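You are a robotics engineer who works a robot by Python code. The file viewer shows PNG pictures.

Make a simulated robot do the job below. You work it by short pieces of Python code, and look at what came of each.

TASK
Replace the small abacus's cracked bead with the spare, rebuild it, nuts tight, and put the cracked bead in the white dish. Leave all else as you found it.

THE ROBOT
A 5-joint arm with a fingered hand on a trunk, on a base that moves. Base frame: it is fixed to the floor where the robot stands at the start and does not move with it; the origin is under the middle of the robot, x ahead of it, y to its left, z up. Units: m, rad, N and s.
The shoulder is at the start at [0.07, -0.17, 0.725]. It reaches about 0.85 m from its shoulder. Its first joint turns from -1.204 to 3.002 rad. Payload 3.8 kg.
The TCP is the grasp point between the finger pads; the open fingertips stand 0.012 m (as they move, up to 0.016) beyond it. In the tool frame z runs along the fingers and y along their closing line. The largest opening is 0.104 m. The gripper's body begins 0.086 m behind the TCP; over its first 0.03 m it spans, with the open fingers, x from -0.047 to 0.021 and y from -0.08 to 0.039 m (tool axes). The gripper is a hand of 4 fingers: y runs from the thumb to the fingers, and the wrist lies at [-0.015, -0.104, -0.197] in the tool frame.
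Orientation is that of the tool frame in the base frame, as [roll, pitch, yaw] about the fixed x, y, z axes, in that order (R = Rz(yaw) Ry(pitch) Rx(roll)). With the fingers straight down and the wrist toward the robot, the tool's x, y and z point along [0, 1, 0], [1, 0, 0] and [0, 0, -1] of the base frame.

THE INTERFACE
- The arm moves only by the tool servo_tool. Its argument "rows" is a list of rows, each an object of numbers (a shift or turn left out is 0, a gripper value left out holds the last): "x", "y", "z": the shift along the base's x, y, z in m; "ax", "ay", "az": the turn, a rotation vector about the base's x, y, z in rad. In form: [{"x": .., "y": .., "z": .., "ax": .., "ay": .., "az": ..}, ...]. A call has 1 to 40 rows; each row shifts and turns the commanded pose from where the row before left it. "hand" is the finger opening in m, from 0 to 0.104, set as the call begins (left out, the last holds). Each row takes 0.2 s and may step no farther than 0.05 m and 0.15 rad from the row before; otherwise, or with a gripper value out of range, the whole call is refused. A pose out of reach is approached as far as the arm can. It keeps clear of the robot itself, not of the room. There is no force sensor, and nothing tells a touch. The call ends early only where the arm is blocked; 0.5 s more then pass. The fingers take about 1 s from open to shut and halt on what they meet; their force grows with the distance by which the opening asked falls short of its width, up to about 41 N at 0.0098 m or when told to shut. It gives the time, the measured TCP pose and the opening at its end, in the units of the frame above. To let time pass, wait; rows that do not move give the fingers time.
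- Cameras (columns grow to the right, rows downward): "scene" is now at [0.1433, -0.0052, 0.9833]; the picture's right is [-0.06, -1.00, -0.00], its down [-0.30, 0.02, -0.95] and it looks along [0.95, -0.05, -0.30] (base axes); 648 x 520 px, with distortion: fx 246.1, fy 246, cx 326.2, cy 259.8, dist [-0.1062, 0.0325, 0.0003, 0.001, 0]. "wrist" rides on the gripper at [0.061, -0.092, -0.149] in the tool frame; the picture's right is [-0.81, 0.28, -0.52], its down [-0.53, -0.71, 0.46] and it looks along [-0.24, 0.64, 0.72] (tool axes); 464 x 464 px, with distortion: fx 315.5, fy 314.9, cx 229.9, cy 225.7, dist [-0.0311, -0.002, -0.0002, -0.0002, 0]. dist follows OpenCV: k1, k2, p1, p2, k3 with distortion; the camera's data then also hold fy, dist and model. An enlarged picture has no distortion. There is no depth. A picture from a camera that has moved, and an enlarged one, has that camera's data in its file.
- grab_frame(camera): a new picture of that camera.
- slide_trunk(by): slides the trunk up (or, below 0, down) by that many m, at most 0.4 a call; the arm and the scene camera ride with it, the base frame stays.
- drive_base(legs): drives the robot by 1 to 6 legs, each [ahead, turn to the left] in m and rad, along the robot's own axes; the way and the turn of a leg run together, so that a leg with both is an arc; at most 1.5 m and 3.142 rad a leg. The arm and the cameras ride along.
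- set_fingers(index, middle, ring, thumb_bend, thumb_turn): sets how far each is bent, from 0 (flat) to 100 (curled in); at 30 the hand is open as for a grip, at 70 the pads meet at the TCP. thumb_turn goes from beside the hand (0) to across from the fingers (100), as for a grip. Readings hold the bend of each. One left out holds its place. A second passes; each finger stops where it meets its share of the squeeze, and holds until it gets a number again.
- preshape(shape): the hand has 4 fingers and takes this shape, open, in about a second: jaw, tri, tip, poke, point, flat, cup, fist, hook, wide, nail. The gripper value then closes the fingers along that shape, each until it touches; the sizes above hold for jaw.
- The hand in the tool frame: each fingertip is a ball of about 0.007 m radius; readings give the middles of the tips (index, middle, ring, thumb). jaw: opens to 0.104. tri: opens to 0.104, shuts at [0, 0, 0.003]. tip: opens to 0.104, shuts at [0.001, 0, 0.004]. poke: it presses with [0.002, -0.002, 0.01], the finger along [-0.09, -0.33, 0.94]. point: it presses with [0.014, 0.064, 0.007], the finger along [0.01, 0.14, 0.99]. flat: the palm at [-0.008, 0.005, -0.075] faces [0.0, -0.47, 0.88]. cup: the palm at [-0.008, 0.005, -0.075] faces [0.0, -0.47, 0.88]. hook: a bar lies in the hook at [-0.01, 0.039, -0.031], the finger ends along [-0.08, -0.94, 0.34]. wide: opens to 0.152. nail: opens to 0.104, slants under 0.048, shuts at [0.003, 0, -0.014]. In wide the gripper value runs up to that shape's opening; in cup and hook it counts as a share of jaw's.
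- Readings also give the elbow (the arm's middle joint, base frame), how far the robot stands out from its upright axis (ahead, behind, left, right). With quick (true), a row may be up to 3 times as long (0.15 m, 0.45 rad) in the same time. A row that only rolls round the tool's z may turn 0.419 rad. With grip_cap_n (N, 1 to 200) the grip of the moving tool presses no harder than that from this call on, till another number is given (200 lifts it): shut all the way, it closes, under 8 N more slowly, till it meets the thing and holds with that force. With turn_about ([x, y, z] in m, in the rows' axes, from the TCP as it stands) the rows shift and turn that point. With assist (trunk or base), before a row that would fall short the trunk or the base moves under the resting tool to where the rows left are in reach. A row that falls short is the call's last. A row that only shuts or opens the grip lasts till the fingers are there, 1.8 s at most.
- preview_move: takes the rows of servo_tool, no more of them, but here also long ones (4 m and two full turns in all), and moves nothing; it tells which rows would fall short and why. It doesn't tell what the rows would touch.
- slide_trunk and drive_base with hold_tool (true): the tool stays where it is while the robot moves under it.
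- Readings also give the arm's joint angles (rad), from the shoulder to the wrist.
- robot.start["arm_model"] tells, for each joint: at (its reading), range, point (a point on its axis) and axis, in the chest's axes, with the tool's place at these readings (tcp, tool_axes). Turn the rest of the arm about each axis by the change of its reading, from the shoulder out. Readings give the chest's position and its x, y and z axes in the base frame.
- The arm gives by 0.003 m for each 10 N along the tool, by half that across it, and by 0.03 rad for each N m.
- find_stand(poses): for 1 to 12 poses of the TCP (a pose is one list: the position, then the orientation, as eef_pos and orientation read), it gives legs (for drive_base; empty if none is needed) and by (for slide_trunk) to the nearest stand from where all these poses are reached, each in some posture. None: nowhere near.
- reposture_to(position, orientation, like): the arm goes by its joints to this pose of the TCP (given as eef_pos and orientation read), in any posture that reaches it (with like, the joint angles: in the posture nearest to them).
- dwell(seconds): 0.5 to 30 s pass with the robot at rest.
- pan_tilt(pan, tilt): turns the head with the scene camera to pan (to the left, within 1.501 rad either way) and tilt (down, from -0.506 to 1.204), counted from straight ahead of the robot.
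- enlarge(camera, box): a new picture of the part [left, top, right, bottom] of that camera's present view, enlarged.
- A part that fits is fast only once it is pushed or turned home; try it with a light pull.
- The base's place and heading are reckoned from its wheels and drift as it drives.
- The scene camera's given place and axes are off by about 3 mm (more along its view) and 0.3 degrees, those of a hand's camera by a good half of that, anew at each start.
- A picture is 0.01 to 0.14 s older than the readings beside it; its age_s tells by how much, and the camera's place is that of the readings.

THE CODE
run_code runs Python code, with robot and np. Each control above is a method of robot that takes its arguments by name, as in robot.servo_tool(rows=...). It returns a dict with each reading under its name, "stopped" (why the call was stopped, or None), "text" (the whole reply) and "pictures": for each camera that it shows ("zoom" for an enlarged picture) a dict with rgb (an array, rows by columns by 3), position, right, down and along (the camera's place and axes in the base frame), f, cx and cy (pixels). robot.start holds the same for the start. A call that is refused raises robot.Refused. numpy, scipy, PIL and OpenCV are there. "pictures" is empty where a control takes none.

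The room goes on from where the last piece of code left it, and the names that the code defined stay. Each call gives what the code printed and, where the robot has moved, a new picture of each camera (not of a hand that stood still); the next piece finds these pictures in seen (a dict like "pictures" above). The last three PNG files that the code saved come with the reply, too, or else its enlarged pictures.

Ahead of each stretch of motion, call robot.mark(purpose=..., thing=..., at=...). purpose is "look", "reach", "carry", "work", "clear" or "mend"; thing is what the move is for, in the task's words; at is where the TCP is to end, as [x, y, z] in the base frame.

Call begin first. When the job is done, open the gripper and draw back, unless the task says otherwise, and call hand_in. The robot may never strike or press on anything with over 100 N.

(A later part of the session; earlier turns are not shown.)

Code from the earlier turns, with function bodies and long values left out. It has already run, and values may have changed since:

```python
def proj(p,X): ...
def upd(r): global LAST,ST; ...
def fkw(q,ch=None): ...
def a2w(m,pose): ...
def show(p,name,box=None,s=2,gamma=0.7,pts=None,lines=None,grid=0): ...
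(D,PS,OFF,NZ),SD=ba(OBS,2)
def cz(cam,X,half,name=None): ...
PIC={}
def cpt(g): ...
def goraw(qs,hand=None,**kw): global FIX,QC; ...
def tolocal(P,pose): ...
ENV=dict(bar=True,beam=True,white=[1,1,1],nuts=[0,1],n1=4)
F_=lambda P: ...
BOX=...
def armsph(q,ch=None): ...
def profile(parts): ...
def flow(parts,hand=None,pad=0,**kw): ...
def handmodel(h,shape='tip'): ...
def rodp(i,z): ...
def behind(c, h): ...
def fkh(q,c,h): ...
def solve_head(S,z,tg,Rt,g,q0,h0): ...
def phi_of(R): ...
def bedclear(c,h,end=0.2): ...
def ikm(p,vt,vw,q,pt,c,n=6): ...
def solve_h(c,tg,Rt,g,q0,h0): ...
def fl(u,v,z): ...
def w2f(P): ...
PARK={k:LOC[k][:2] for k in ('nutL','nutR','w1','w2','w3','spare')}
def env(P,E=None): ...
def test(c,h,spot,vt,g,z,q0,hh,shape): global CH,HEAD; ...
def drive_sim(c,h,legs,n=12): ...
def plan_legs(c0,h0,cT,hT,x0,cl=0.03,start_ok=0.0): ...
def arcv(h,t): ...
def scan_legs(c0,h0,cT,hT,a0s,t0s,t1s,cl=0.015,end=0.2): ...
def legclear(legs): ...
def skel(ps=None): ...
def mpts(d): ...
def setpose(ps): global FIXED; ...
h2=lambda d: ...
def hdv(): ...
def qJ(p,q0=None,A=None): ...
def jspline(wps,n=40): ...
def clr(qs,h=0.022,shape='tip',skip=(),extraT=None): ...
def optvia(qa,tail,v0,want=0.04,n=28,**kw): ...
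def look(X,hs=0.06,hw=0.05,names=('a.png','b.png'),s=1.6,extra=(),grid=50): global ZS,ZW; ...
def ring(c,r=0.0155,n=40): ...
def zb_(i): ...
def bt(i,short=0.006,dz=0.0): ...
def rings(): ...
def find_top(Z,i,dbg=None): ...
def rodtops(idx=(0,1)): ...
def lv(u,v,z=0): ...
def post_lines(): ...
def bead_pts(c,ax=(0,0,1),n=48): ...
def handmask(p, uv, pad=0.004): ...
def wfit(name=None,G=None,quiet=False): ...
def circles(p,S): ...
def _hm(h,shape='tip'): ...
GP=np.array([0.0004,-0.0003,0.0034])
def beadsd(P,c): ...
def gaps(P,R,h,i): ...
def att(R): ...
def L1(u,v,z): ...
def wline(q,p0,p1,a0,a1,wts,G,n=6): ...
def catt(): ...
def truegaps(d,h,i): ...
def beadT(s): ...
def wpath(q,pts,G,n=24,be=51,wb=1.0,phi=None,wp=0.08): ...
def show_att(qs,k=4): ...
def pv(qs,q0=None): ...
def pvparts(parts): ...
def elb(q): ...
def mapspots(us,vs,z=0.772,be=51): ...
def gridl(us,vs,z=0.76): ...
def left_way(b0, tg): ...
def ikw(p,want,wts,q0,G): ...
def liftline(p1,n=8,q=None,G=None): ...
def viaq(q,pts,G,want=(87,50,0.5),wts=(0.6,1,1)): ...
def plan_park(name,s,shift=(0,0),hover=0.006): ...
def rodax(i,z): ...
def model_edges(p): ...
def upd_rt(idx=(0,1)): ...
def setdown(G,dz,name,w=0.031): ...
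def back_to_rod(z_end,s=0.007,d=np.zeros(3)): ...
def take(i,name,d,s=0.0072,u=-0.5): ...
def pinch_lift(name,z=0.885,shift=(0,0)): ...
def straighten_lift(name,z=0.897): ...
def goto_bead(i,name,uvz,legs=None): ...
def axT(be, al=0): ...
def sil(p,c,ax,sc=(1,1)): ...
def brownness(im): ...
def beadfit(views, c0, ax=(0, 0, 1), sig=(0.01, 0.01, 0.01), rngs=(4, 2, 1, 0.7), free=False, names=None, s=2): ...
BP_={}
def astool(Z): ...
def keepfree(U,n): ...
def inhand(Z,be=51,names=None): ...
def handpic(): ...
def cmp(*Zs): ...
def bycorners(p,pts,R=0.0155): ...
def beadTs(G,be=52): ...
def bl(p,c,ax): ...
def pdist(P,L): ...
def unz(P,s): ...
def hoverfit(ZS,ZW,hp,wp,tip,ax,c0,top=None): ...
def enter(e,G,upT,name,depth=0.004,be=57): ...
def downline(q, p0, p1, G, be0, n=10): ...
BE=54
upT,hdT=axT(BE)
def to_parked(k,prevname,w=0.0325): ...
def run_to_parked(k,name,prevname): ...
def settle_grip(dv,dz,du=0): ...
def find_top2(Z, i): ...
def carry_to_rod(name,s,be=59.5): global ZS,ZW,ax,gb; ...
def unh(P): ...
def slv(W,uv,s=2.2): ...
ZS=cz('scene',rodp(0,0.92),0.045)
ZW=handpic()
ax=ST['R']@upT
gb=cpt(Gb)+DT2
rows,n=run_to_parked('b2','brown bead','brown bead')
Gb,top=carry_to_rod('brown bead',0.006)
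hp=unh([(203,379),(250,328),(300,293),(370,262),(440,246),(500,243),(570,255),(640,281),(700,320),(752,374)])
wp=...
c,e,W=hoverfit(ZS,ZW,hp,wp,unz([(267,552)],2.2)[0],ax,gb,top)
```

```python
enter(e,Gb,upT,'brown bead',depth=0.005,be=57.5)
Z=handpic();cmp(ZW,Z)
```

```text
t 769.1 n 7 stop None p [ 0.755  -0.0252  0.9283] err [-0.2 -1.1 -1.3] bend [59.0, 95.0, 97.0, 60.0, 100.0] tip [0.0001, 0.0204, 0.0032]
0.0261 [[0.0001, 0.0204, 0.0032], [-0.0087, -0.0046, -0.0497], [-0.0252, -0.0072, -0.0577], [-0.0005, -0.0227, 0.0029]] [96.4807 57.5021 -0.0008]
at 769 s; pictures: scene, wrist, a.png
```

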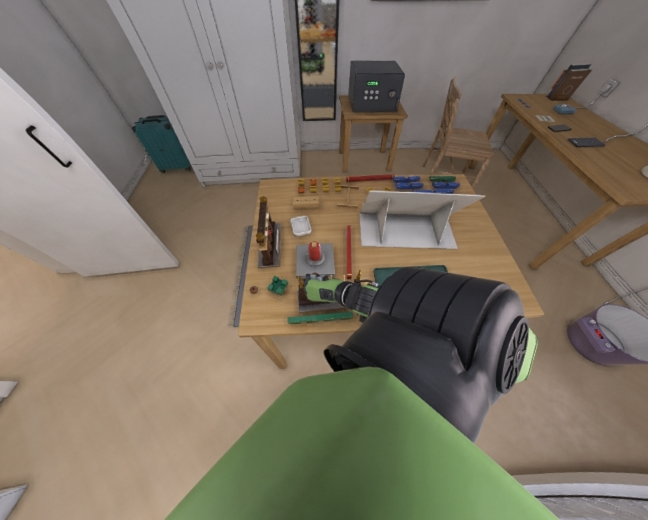

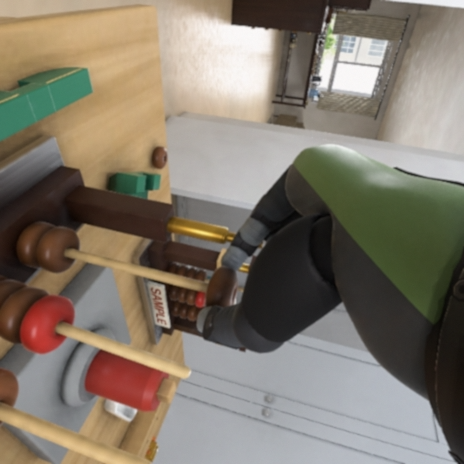

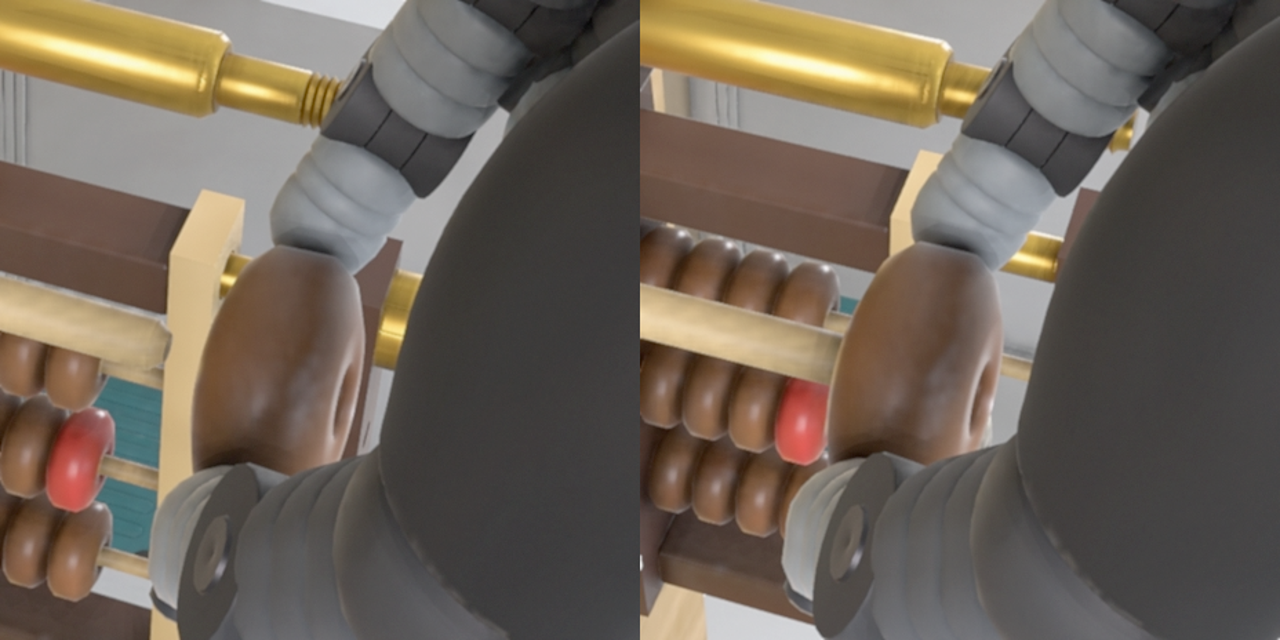

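```python
p0=cpt(Gb);l0=tolocal(p0[None],PS[1])[0];print(l0)
pm_=a2w((l0[0],l0[1],0.905),PS[1]);p1=a2w((l0[0]+0.0013,l0[1]-0.0003,zb_(2)+0.004),PS[1])
qa=downline(QC,p0,pm_,Gb,54,5);qb=downline(qa[-1],pm_,p1,Gb,54,8);print((clr(qa+qb,0.0215,skip=('rod1','stack1'))*1000).round(1))
robot.mark(purpose='carry',thing='brown bead',at=[float(v) for v in fkw(qb[-1])[0]])
flow([(qa,0.005),(qb,0.009)]);print(LAST['opening'],LAST['fingertips'],catt())
Zr=cz('scene',rodp(0,0.91)*.5+rodp(1,0.91)*.5,0.06)
print([find_top2(Zr,i) for i in (0,1)])
Z=handpic();cmp(ZW,Z)
```

```text
[-0.0446  0.0015  0.9268]
[10.5 10.  10.3 10.7 10.9 11.  11.1 10.   5.8  5.4  1.3 -1.  -1. ]
t 772.7 n 16 stop None p [ 0.7543 -0.0242  0.8324] err [-0.8 -0.2 -0.1] bend [59.0, 95.0, 97.0, 60.0, 100.0] tip [0.0001, 0.0204, 0.0032]
0.0261 [[0.0001, 0.0204, 0.0032], [-0.0087, -0.0046, -0.0497], [-0.0252, -0.0072, -0.0577], [-0.0005, -0.0227, 0.0029]] [87.5767 53.9312 -0.0083]
[(array([0.1966, 0.5009]), np.float64(6.1020983441490495)), (array([3.7688, 3.0494]), np.float64(5.944122819835674))]
at 773 s; pictures: scene, wrist, a.png
```

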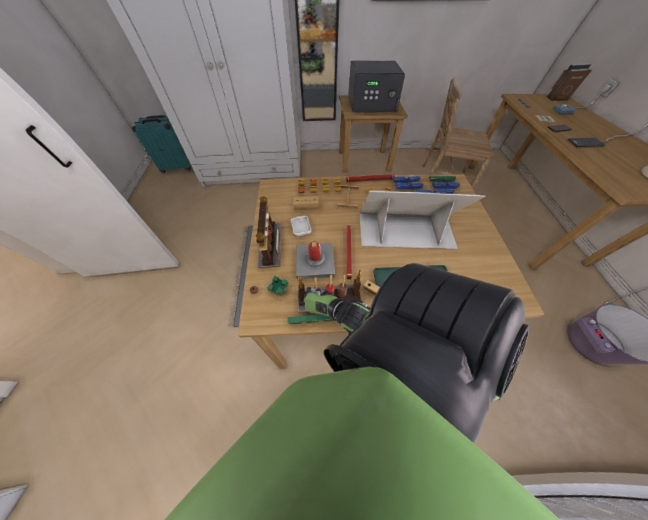

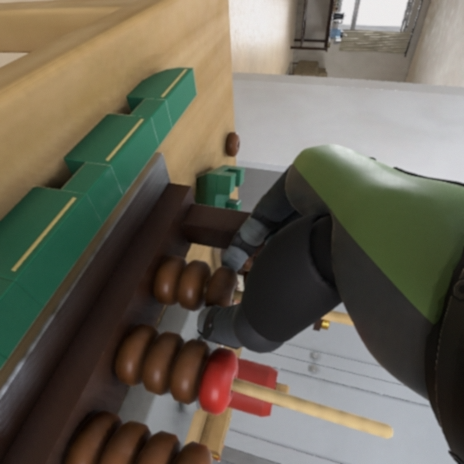

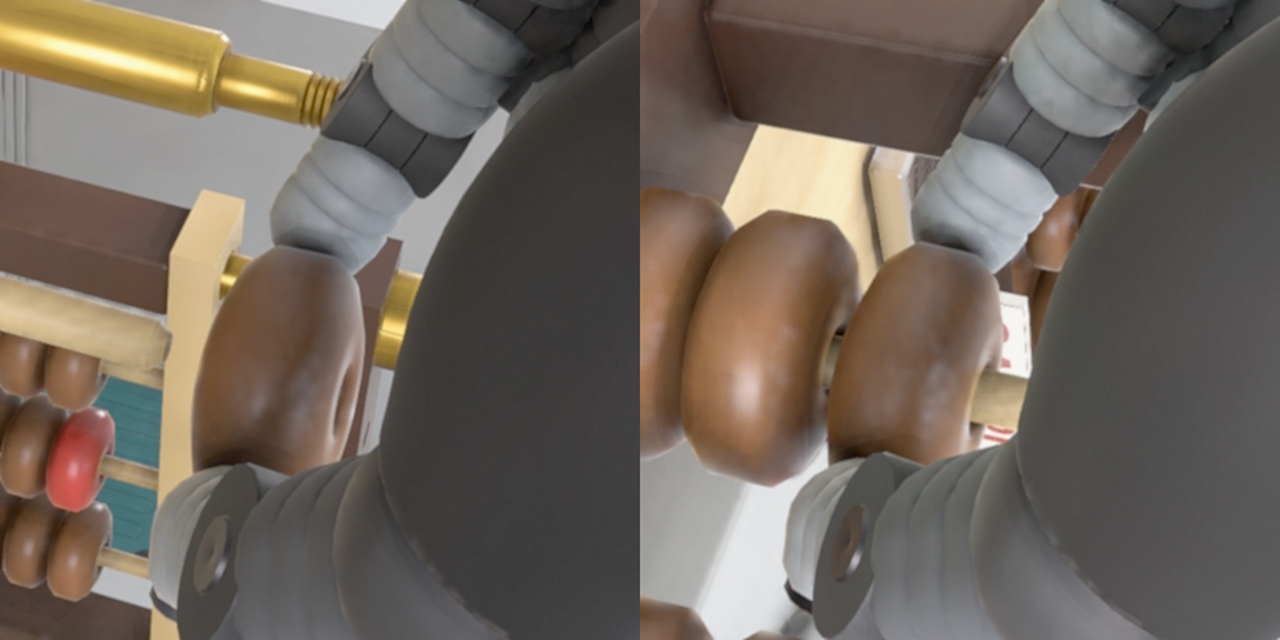

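```python
ENV['n1']=3
rows,n=run_to_parked('b3','brown bead','brown bead')
print(len(rows),n,LAST['fingertips'])
goraw(rows[:n]);
goraw(rows[n:],hand=0.037)
Z=handpic();cmp(Z,PIC['b3_down']);print(inhand(Z,BE))
Zr=cz('scene',rodp(0,0.91)*.5+rodp(1,0.91)*.5,0.06)
print([find_top2(Zr,i) for i in (0,1)],rodtops((0,1))[0])
show(cz('scene',BP_['b3'],0.06),'b.png',None,1.4);show(cz('scene',rodp(1,0.86),0.11),'c.png',None,1.4)
```

```text
t 773.5 grip 0.0325 stop None p [ 0.754  -0.0247  0.8327] op 0.0305 bend [58.0, 95.0, 97.0, 59.0, 100.0] tips [0.0008, 0.022, 0.0037] [0.0001, -0.0252, 0.0029]
[ 9.  7.  8. 11. 13. 14. 16. 21. 29. 25. 21. 17. 13. 11. 14. 21. 31. 44. 59. 74. 79. 77. 68. 58. 50. 43. 36. 29. 23. 16. 13. 11.  8.  6.  4.  3.] 0.03695537540165912
Traceback (most recent call last):
  File "code201", line 2, in <module>
    rows,n=run_to_parked('b3','brown bead','brown bead')
           ~~~~~~~~~~~~~^^^^^^^^^^^^^^^^^^^^^^^^^^^^^^^^
  File "code183", line 14, in run_to_parked
    qa,qb,q2,q3=to_parked(k,prevname)
                ~~~~~~~~~^^^^^^^^^^^^
  File "code183", line 10, in to_parked
    c=clr(q2+q3,0.026,skip=('table',));print((c*1000).round(0),min(elb(q) for q in q2));assert c.min()>0.003
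                                                                                               ^^^^^^^^^^^^^
AssertionError
at 774 s; pictures: scene, wrist
```

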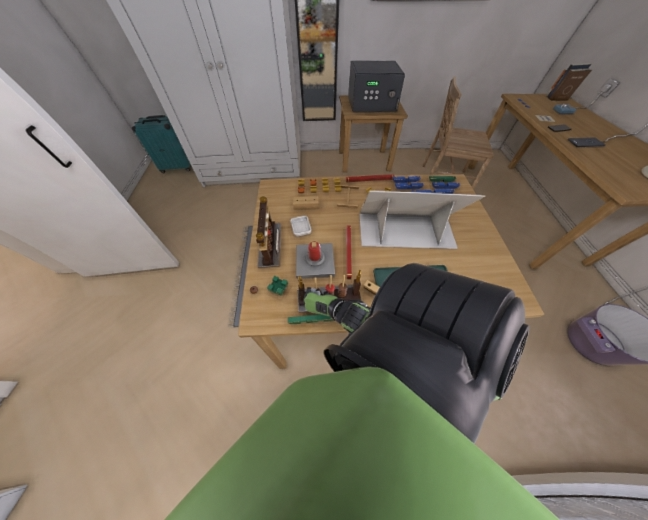

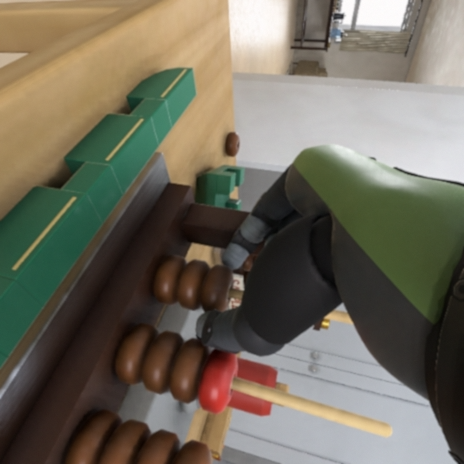

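```python
def plan_parked(k,be=None):
    be=BE if be is None else be
    p0=cpt(GP);p1=p0+lv(0,-0.0045,0.003);p2=np.r_[(p0+lv(0,-0.006))[:2],0.937]
    qa=wline(QC,p0,p1,catt(),catt(),(0.25,1,1),GP,2)
    qb=wline(qa[-1],p1,p2,att(fkw(qa[-1])[1]),(89,52,0),(0.25,1,1),GP,10)
    G=GP+hdT*0.0025;tg=BP_[k]+lv(0.0008,-0.001,0.0012);W=left_way(p2,tg);PARK.pop(k,None)
    V=viaq(qb[-1],W[1:-1],G,(87,53,0),(0.2,1,1));V.append(ikw(tg+lv(0,-0.004,0.028),(89,be,0),(0.001,1,1),V[-1],G));q2=jspline([qb[-1]]+V,30)
    q3=wpath(q2[-1],[tg+lv(0,-0.004,0.028),tg+lv(0,-0.002,0.008),tg],G,6,be=be,wp=0.001)
    return qa,qb,q2,q3
def who(q,h=0.022,shape='tip',skip=(),extraT=None,n=4):
    HM=handmodel(h,shape);P,R=fkw(q);out=[]
    items={k:np.c_[P+np.array(v)[:,:3]@R.T,np.array(v)[:,3]] for k,v in HM.items()};items['arm']=armsph(q)
    if extraT is not None: items['held']=np.c_[P+extraT[:,:3]@R.T,extraT[:,3]]
    for k,A in items.items():
        o=env(A[:,:3])
        for kk,v in o.items():
            if kk not in skip: out.append((round(float((v-A[:,3]).min()*1000),1),k,kk))
    return sorted(out)[:n]
qa,qb,q2,q3=plan_parked('b3')
print(who(q3[-1],0.026,skip=('table',)),att(fkw(q3[-1])[1]))
print((clr(q2+q3,0.026,skip=('table',))*1000).round(0))
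print(BOX)
print(BP_)
```

```text
[(4.0, 'thumb', 'castle'), (19.6, 'cam', 'boat'), (39.0, 'curl', 'castle'), (65.1, 'wrist', 'boat')] [89.1542 54.      0.    ]
[ 9.  7.  8. 11. 13. 14. 16. 21. 29. 25. 21. 17. 13. 11. 14. 21. 31. 44. 60. 75. 80. 77. 67. 58. 50. 43. 36. 29. 23. 16. 14. 11.  9.  7.  5.  4.]
{'boat': ((-0.034, -0.081, 0.77), (0.115, 0.016, 0.014)), 'castle': ((-0.187, 0.058, 0.772), (0.04, 0.04, 0.018)), 'towerp': ((-0.044, 0.163, 0.764), (0.068, 0.068, 0.009)), 'tower': ((-0.044, 0.163, 0.82), (0.028, 0.028, 0.062)), 'redbar': ((0.07, 0.2, 0.766), (0.03, 0.12, 0.01)), 'easel': ((0.38, 0.3, 0.89), (0.23, 0.095, 0.14)), 'sample': ((-0.233, 0.26, 0.85), (0.045, 0.115, 0.095))}
{'b3': array([0.8578, 0.1992, 0.7675]), 'b2': array([0.7986, 0.2096, 0.7675]), 'b1': array([0.79  , 0.1408, 0.7675])}
at 774 s; pictures: none, as the robot has not moved
```

```python
rows=profile([(qa,0.004),(qb,0.016),(q2,0.032),(q3,0.008)]);n=next(i for i,q in enumerate(rows) if fkw(q)[0][2]>0.90)+1
robot.mark(purpose='reach',thing='brown bead',at=[float(v) for v in fkw(q3[-1])[0]])
goraw(rows[:n]);
goraw(rows[n:],hand=0.037)
Z=handpic();cmp(Z,PIC['b3_down']);print(inhand(Z,BE))
Zr=cz('scene',rodp(0,0.91)*.5+rodp(1,0.91)*.5,0.06)
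print([find_top2(Zr,i) for i in (0,1)],rodtops((0,1))[0])
show(cz('scene',BP_['b3'],0.06),'b.png',None,1.4);show(cz('scene',rodp(1,0.86),0.11),'c.png',None,1.4)
```

```text
t 775.2 n 6 stop None p [ 0.7491 -0.0247  0.9024] err [-0.6 -1.3 -1.1] bend [57.0, 93.0, 95.0, 59.0, 100.0] tip [-0.0005, 0.0232, 0.0044]
t 779.3 n 19 stop None p [0.8519 0.1983 0.7699] err [ 0.1 -1.3 -1.1] bend [55.0, 93.0, 95.0, 57.0, 100.0] tip [0.0004, 0.0253, 0.0048]
(array([-1.5,  5.4, -1.7]), [52], array([-0.0014,  0.0012,  0.0088]))
[(array([0.2127, 0.2169]), np.float64(5.928760336091639)), (array([3.853 , 2.9559]), np.float64(5.885885033332444))] [(array([0.2806, 0.0097]), np.float64(6.216564235901913)), (array([3.8244, 2.9591]), np.float64(5.9435897885611935))]
at 779 s; pictures: scene, wrist, a.png, b.png, c.png
```

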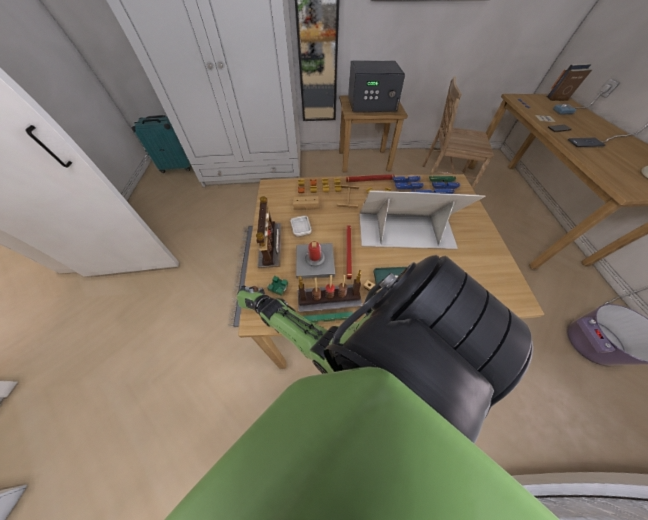

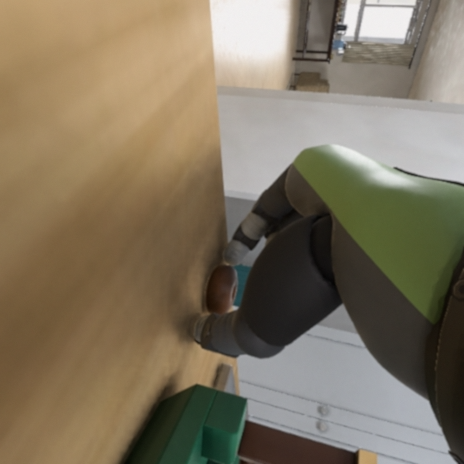

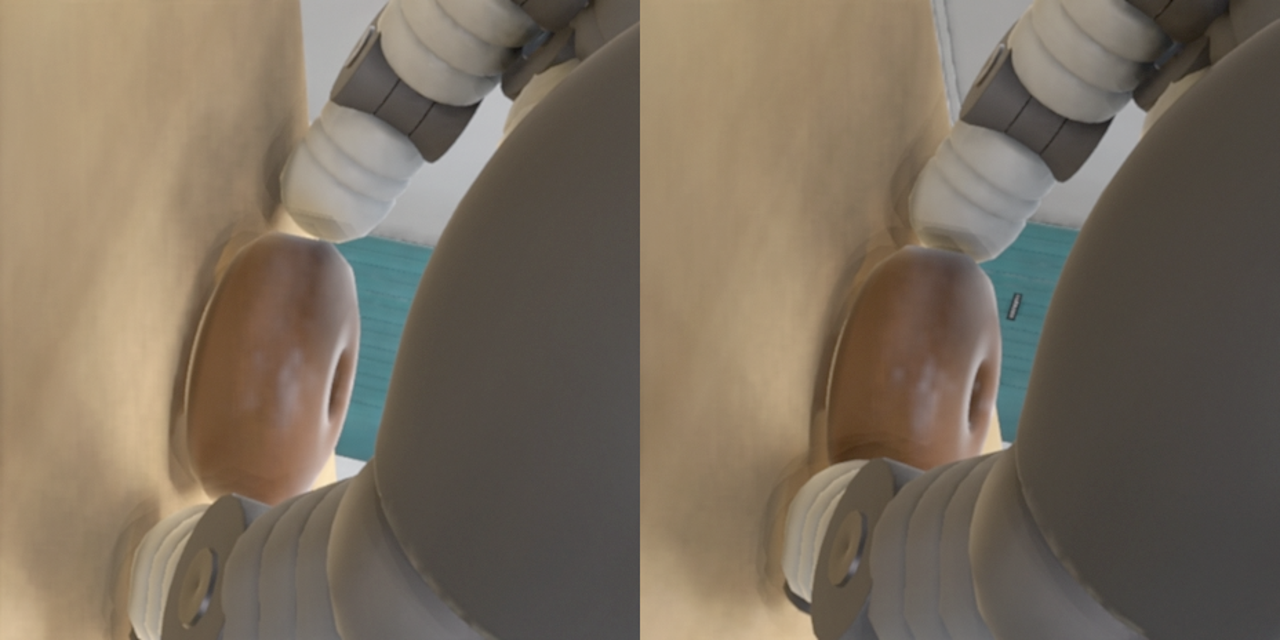

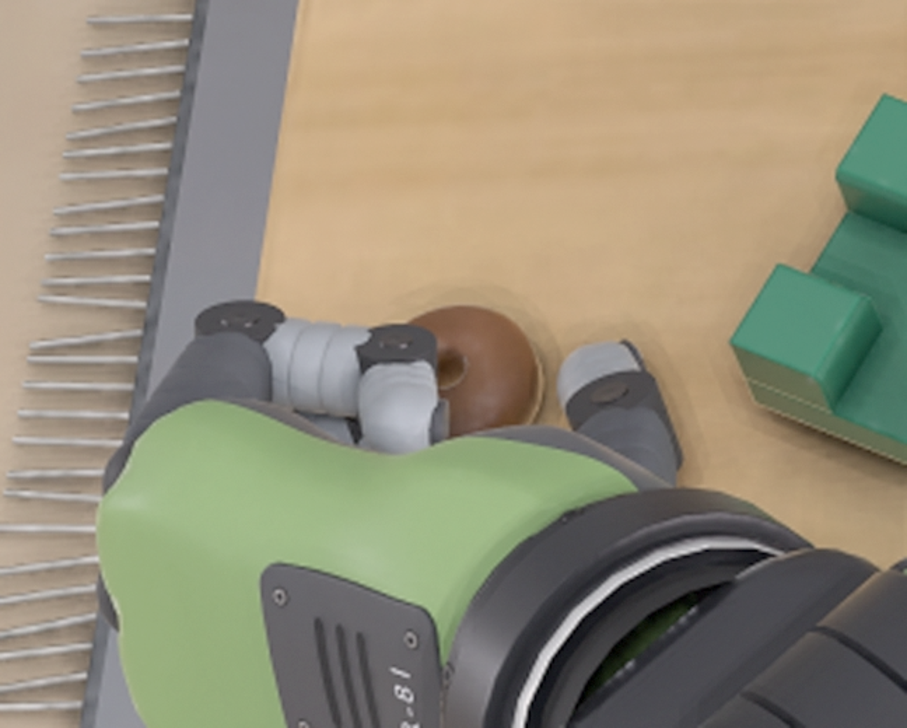

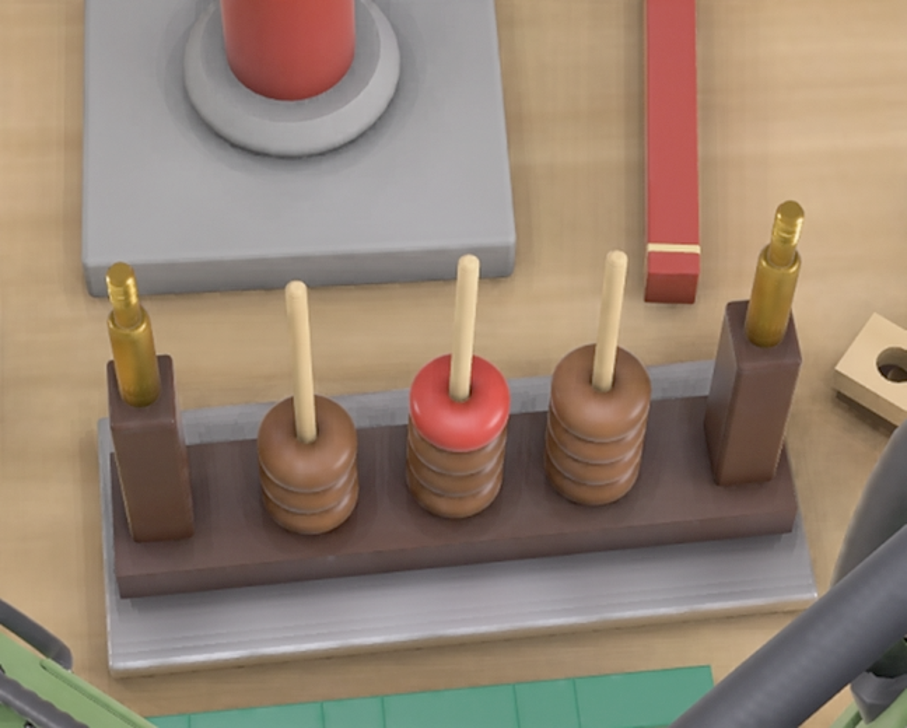

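```python
Z=settle_grip(0.0,-0.0008,-0.0005)
```

```text
t 779.7 n 1 stop None p [0.8527 0.1986 0.7702] err [ 0.8 -1.5 -0. ] bend [56.0, 93.0, 95.0, 57.0, 100.0] tip [0.0004, 0.0253, 0.0048]
t 780.4 grip 0 stop None p [0.8525 0.1989 0.7703] op 0.026 bend [58.0, 93.0, 95.0, 59.0, 100.0] tips [-0.0001, 0.0207, 0.004] [0.0009, -0.0214, 0.0025]
(array([-1.7,  5.9, -1. ]), [48], array([-0.0022,  0.0014,  0.0088]))
at 780 s; pictures: scene, wrist, a.png
```

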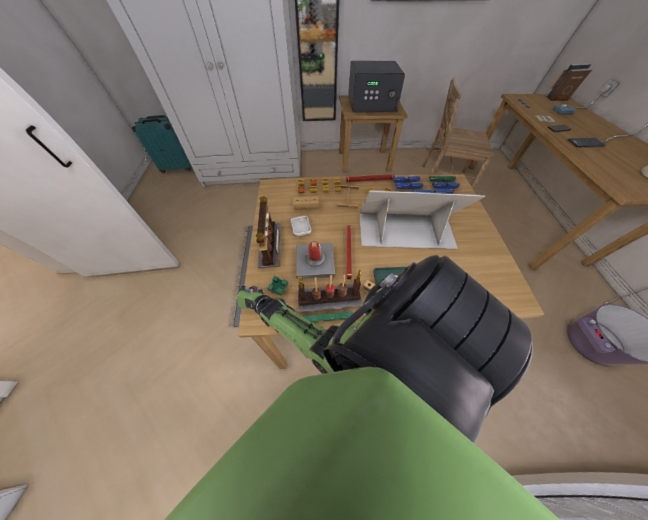

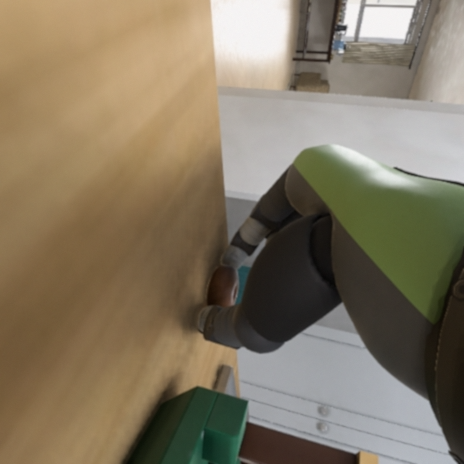

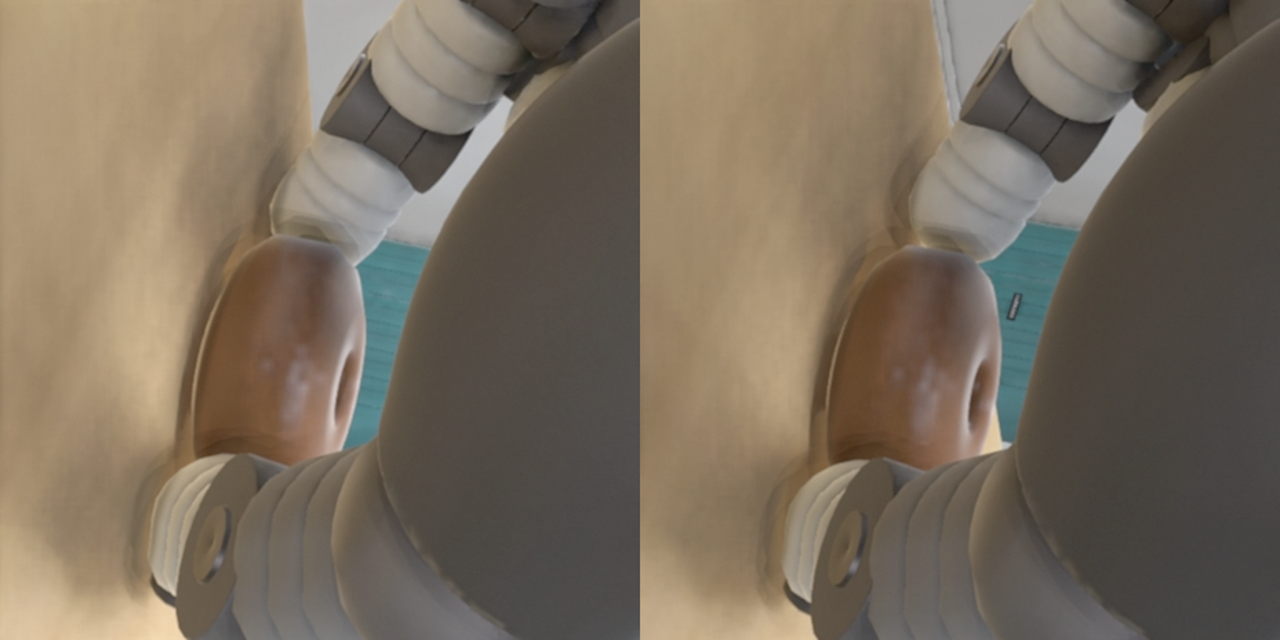

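```python
Gb,top=carry_to_rod('brown bead',0.006)
```

```text
[(array([ 0.3588, -0.1303]), np.float64(6.391508342985056)), (array([3.8933, 2.8851]), np.float64(5.945510891569253))] [(array([0.3135, 0.0079]), np.float64(6.046021405526404)), (array([3.8851, 2.8187]), np.float64(5.945510891569253)), (array([ 0.4333, -0.5134]), np.float64(4.993688157287822))]
[26. 32. 38. 43. 50. 56. 63. 71. 79. 81. 78. 66. 52. 39. 29. 21. 15. 12. 12. 15. 19. 21. 19. 16. 13.  9.  7.  8. 10. 12. 13. 13. 13. 14. 12.  7.] 0.028976793516991436
[[89.0, 54.0, 0.0], [90.0, 56.0, 0.0], [87.0, 56.0, 0.0], [87.0, 56.0, -0.0], [89.0, 56.0, 1.0], [96.0, 56.0, -0.0], [100.0, 59.0, 0.0]] margin 0.36
t 785.3 n 22 stop None p [ 0.7562 -0.0262  0.9401] err [ 0.5 -1.2 -0.6] bend [59.0, 95.0, 97.0, 59.0, 100.0] tip [-0.0001, 0.0207, 0.004]
0.0274 [[-0.0001, 0.0207, 0.004], [-0.0086, -0.0047, -0.0497], [-0.025, -0.0074, -0.0576], [0.0009, -0.0214, 0.0025]] [100.3379  59.4941   0.0025]
at 785 s; pictures: scene, wrist, a.png, b.png
```

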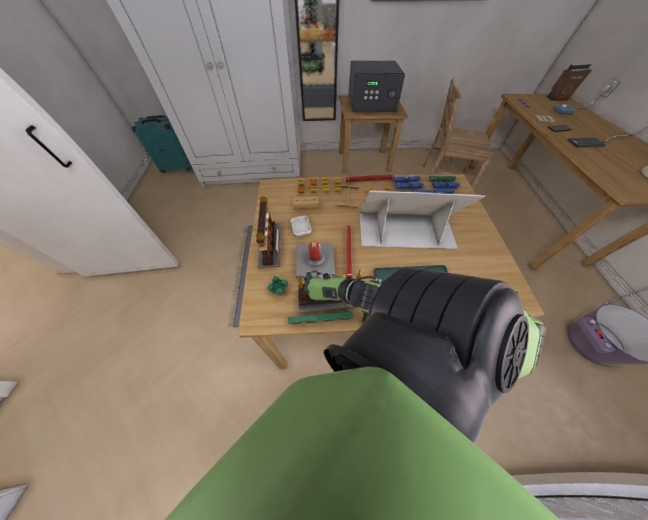

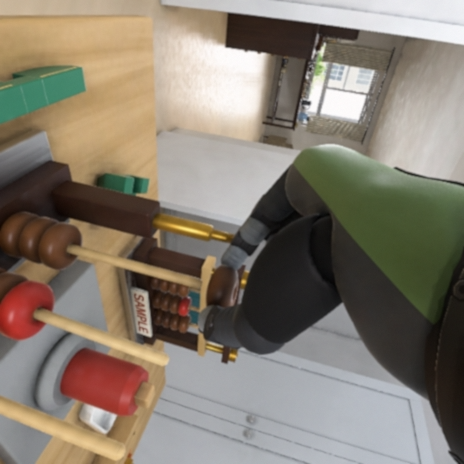

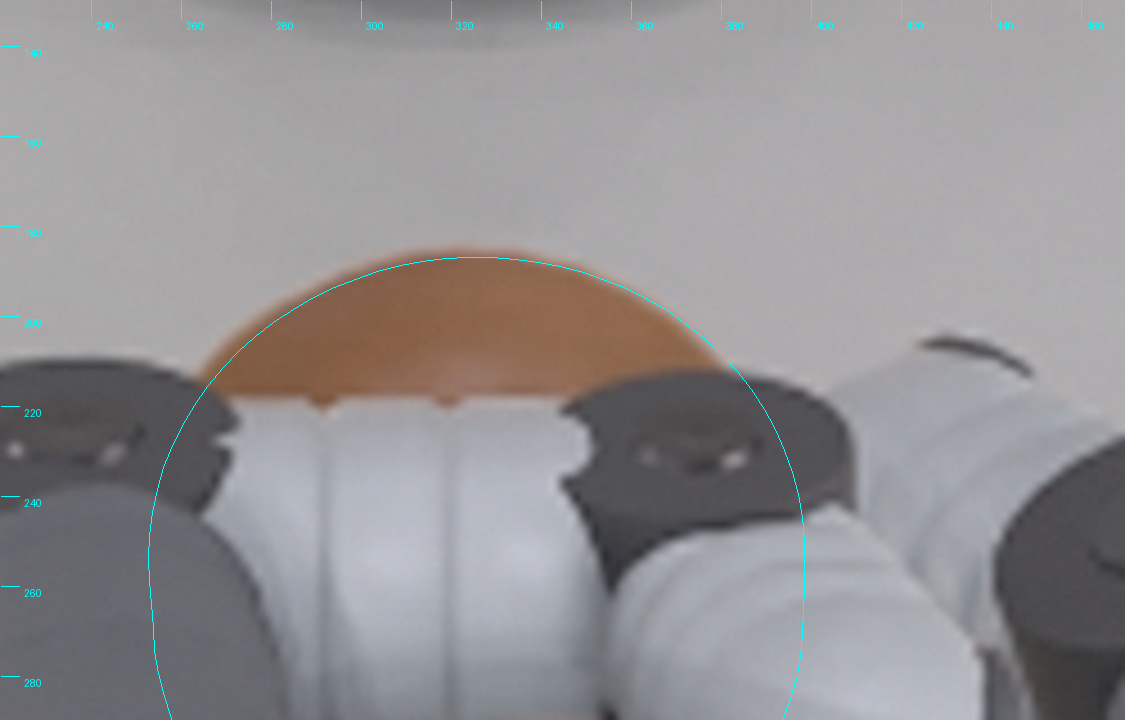

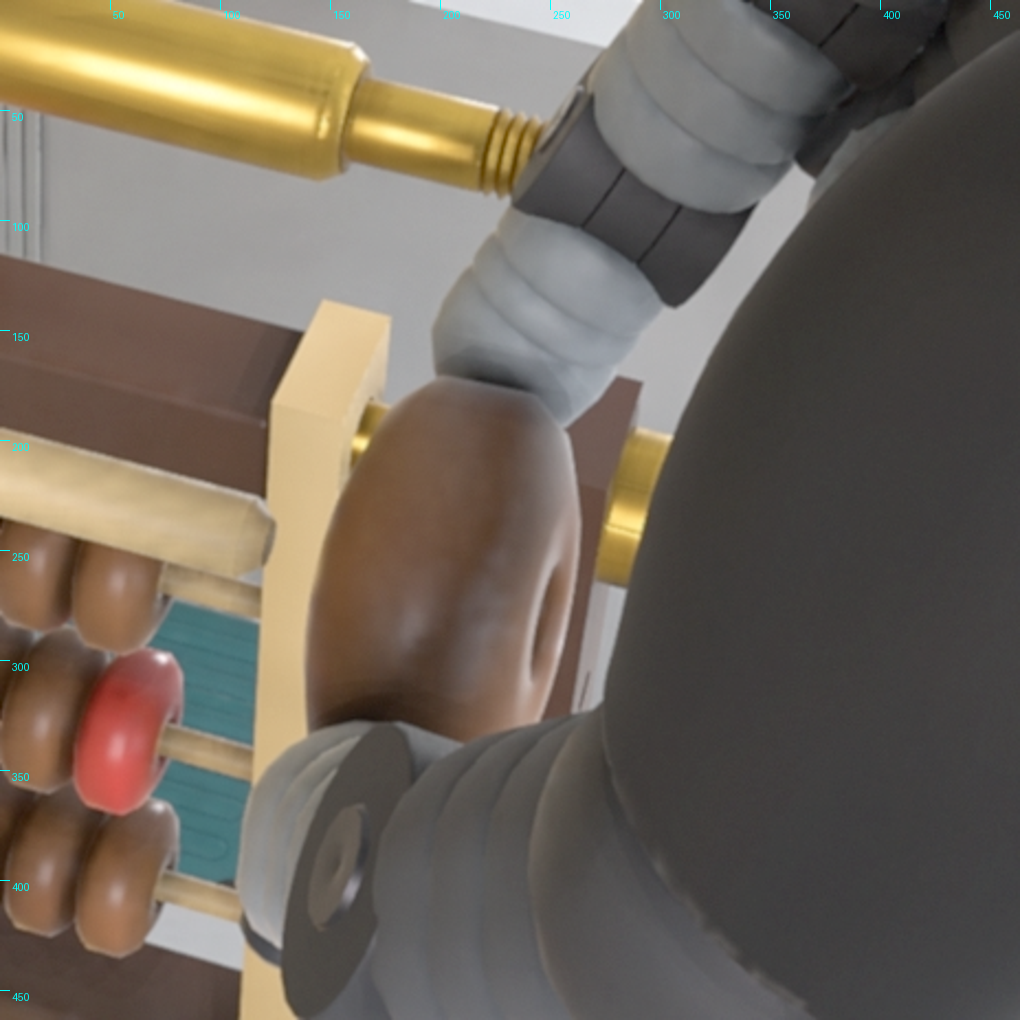

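```python
hp=unh([(201,372),(245,327),(295,294),(360,266),(430,249),(490,247),(560,258),(625,282),(685,320),(727,361)])
wp=unz([(309,720),(305,665),(313,595),(333,515),(361,457),(398,407),(428,383),(570,445),(580,510),(578,580),(569,640),(548,708)],2.2)
c,e,W=hoverfit(ZS,ZW,hp,wp,unz([(269,539)],2.2)[0],ax,gb,top)
assert np.hypot(*e[:2])<0.003
enter(e,Gb,upT,'brown bead',depth=0.005,be=57.5)
Z=handpic();cmp(ZW,Z)
```

```text
centre [-0.26  0.86 13.57] bottom hole [-0.39  1.55  6.1 ] res [-0.08 -0.05  0.04  0.09  0.02  0.02  0.05  0.07  0.08  0.11 -0.04 -0.12 -0.15 -0.12  0.17  0.17  0.23  0.21  0.08 -0.05 -0.17 -0.18] cam shift [-0.5  0.5 -0.8]
t 787.5 n 7 stop None p [ 0.7545 -0.0251  0.9294] err [-0.  -0.5 -0.5] bend [59.0, 95.0, 97.0, 59.0, 100.0] tip [-0.0001, 0.0207, 0.004]
0.0274 [[-0.0001, 0.0207, 0.004], [-0.0086, -0.0047, -0.0497], [-0.025, -0.0074, -0.0576], [0.0009, -0.0214, 0.0025]] [96.7028 57.5016 -0.0006]
at 788 s; pictures: scene, wrist, a.png
```

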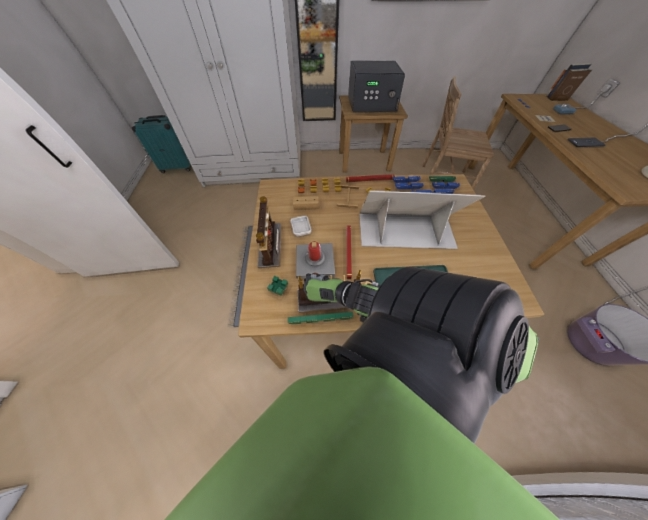

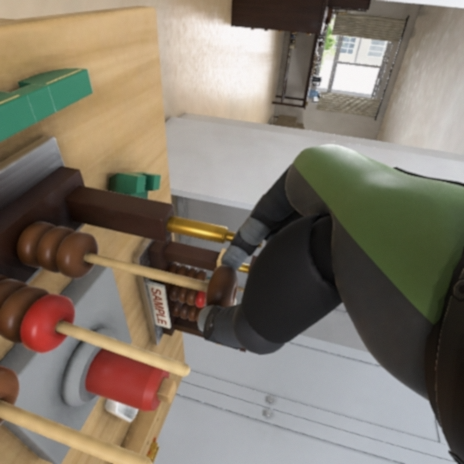

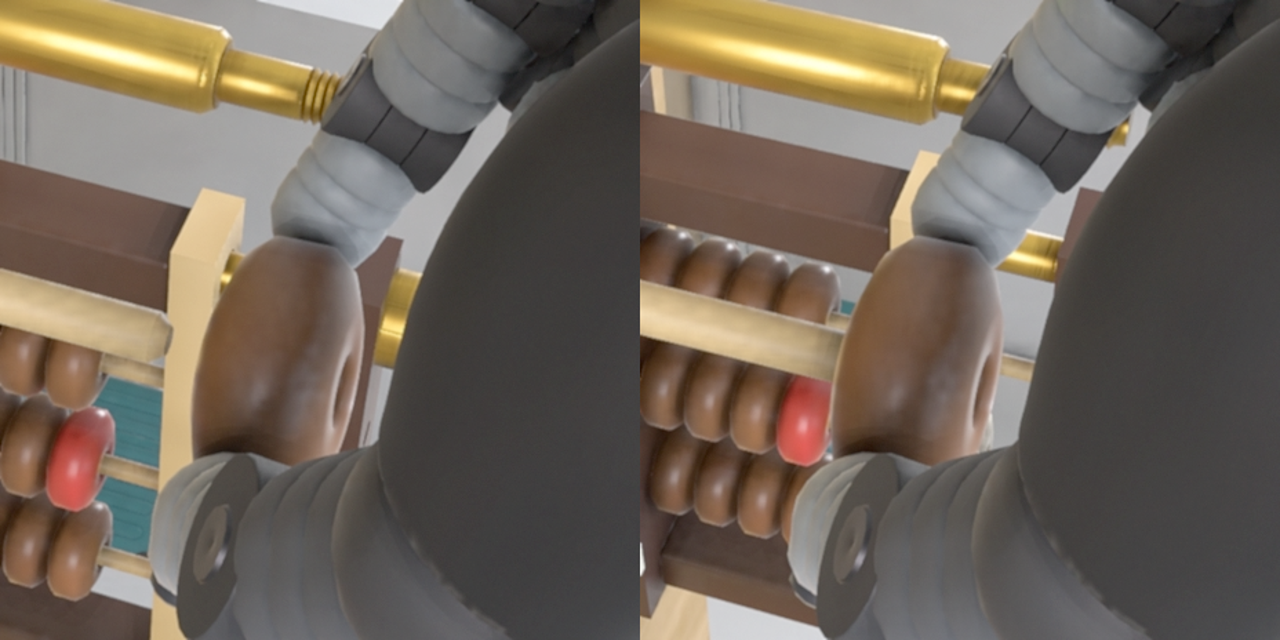

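```python
p0=cpt(Gb);l0=tolocal(p0[None],PS[1])[0];print(l0)
pm_=a2w((l0[0],l0[1],0.905),PS[1]);p1=a2w((l0[0]+0.0009,l0[1]-0.0002,zb_(3)+0.0032),PS[1])
qa=downline(QC,p0,pm_,Gb,54,5);qb=downline(qa[-1],pm_,p1,Gb,54,8);print((clr(qa+qb,0.0215,skip=('rod1','stack1'))*1000).round(1))
robot.mark(purpose='carry',thing='brown bead',at=[float(v) for v in fkw(qb[-1])[0]])
flow([(qa,0.005),(qb,0.009)]);print(LAST['opening'],LAST['fingertips'],catt())
Zr=cz('scene',rodp(0,0.91)*.5+rodp(1,0.91)*.5,0.06)
print([find_top2(Zr,i) for i in (0,1)])
Z=handpic();cmp(ZW,Z)
```

```text
[-0.0441  0.001   0.9271]
[10.3  9.8 10.2 10.6 10.7 10.9 11.  11.1  9.2  6.3  6.   2.5 -0.4]
t 790.9 n 15 stop None p [ 0.7536 -0.0268  0.8469] err [-1.  -2.6  0.1] bend [59.0, 95.0, 97.0, 59.0, 100.0] tip [-0.0001, 0.0207, 0.004]
0.0274 [[-0.0001, 0.0207, 0.004], [-0.0086, -0.0047, -0.0497], [-0.025, -0.0074, -0.0576], [0.0009, -0.0214, 0.0025]] [88.1024 53.915  -0.0059]
[(array([ 3.9291, -0.6105]), np.float64(6.159601065638654)), (array([3.8461, 2.9477]), np.float64(5.886307221841612))]
at 791 s; pictures: scene, wrist, a.png
```

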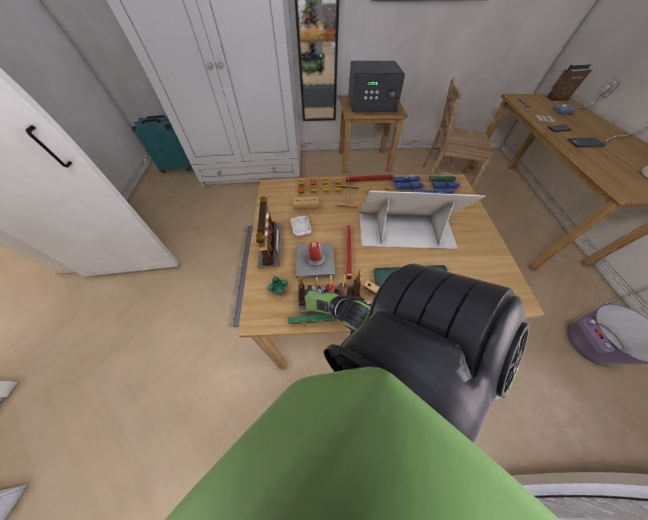

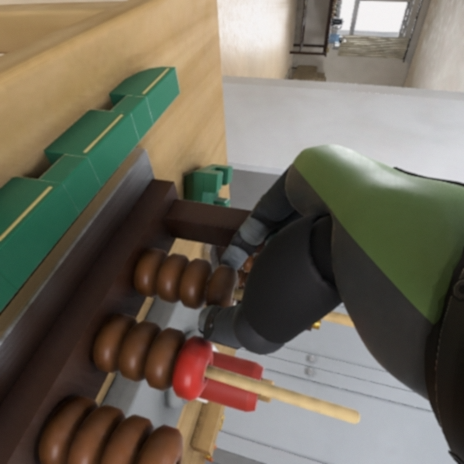

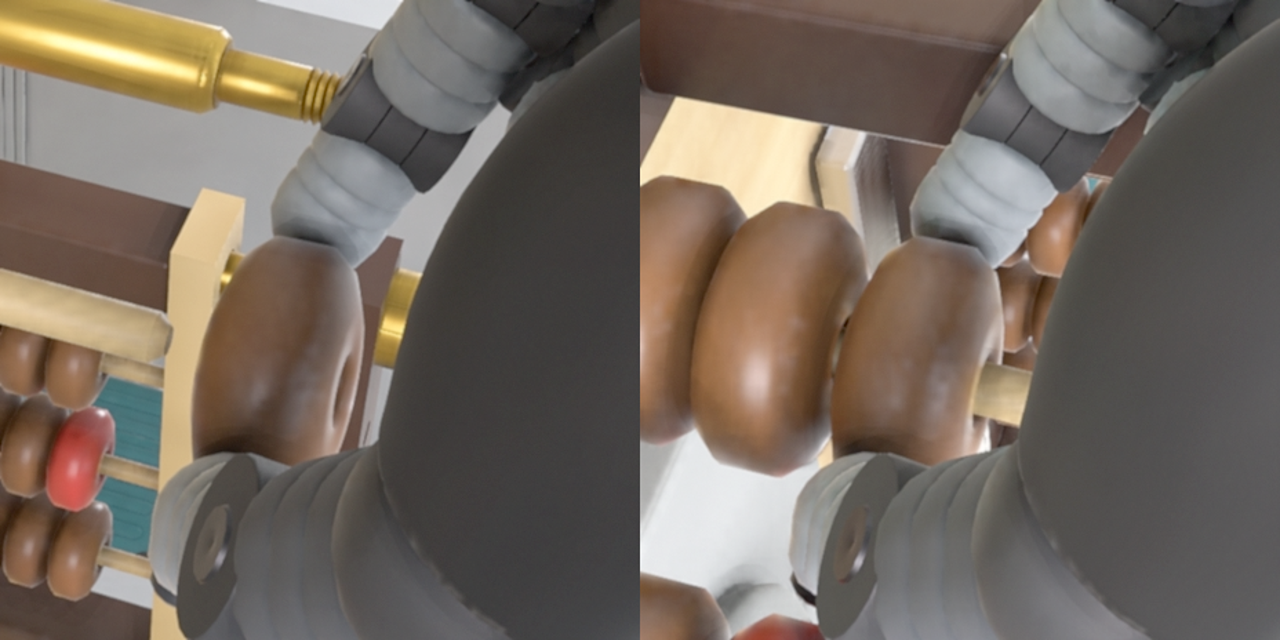

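```python
p0=cpt(Gb);qs=wpath(QC,[p0,p0+lv(-0.002,0.0002,-0.0008)],Gb,2,be=BE,wp=0.001)
robot.mark(purpose='carry',thing='brown bead',at=[float(v) for v in fkw(qs[-1])[0]])
flow([(qs,0.002)])
Zr=cz('scene',rodp(0,0.91)*.5+rodp(1,0.91)*.5,0.06)
print([find_top2(Zr,i) for i in (0,1)])
Z2=handpic();cmp(Z,Z2)
```

```text
t 791.4 n 2 stop None p [ 0.7552 -0.0246  0.8476] err [ 0.2 -2.4  1.6] bend [59.0, 95.0, 97.0, 59.0, 100.0] tip [-0.0001, 0.0207, 0.004]
[(array([ 0.8958, -0.4938]), np.float64(5.872523436221514)), (array([3.8271, 2.9218]), np.float64(6.0024794985992465))]
at 791 s; pictures: scene, wrist, a.png
```

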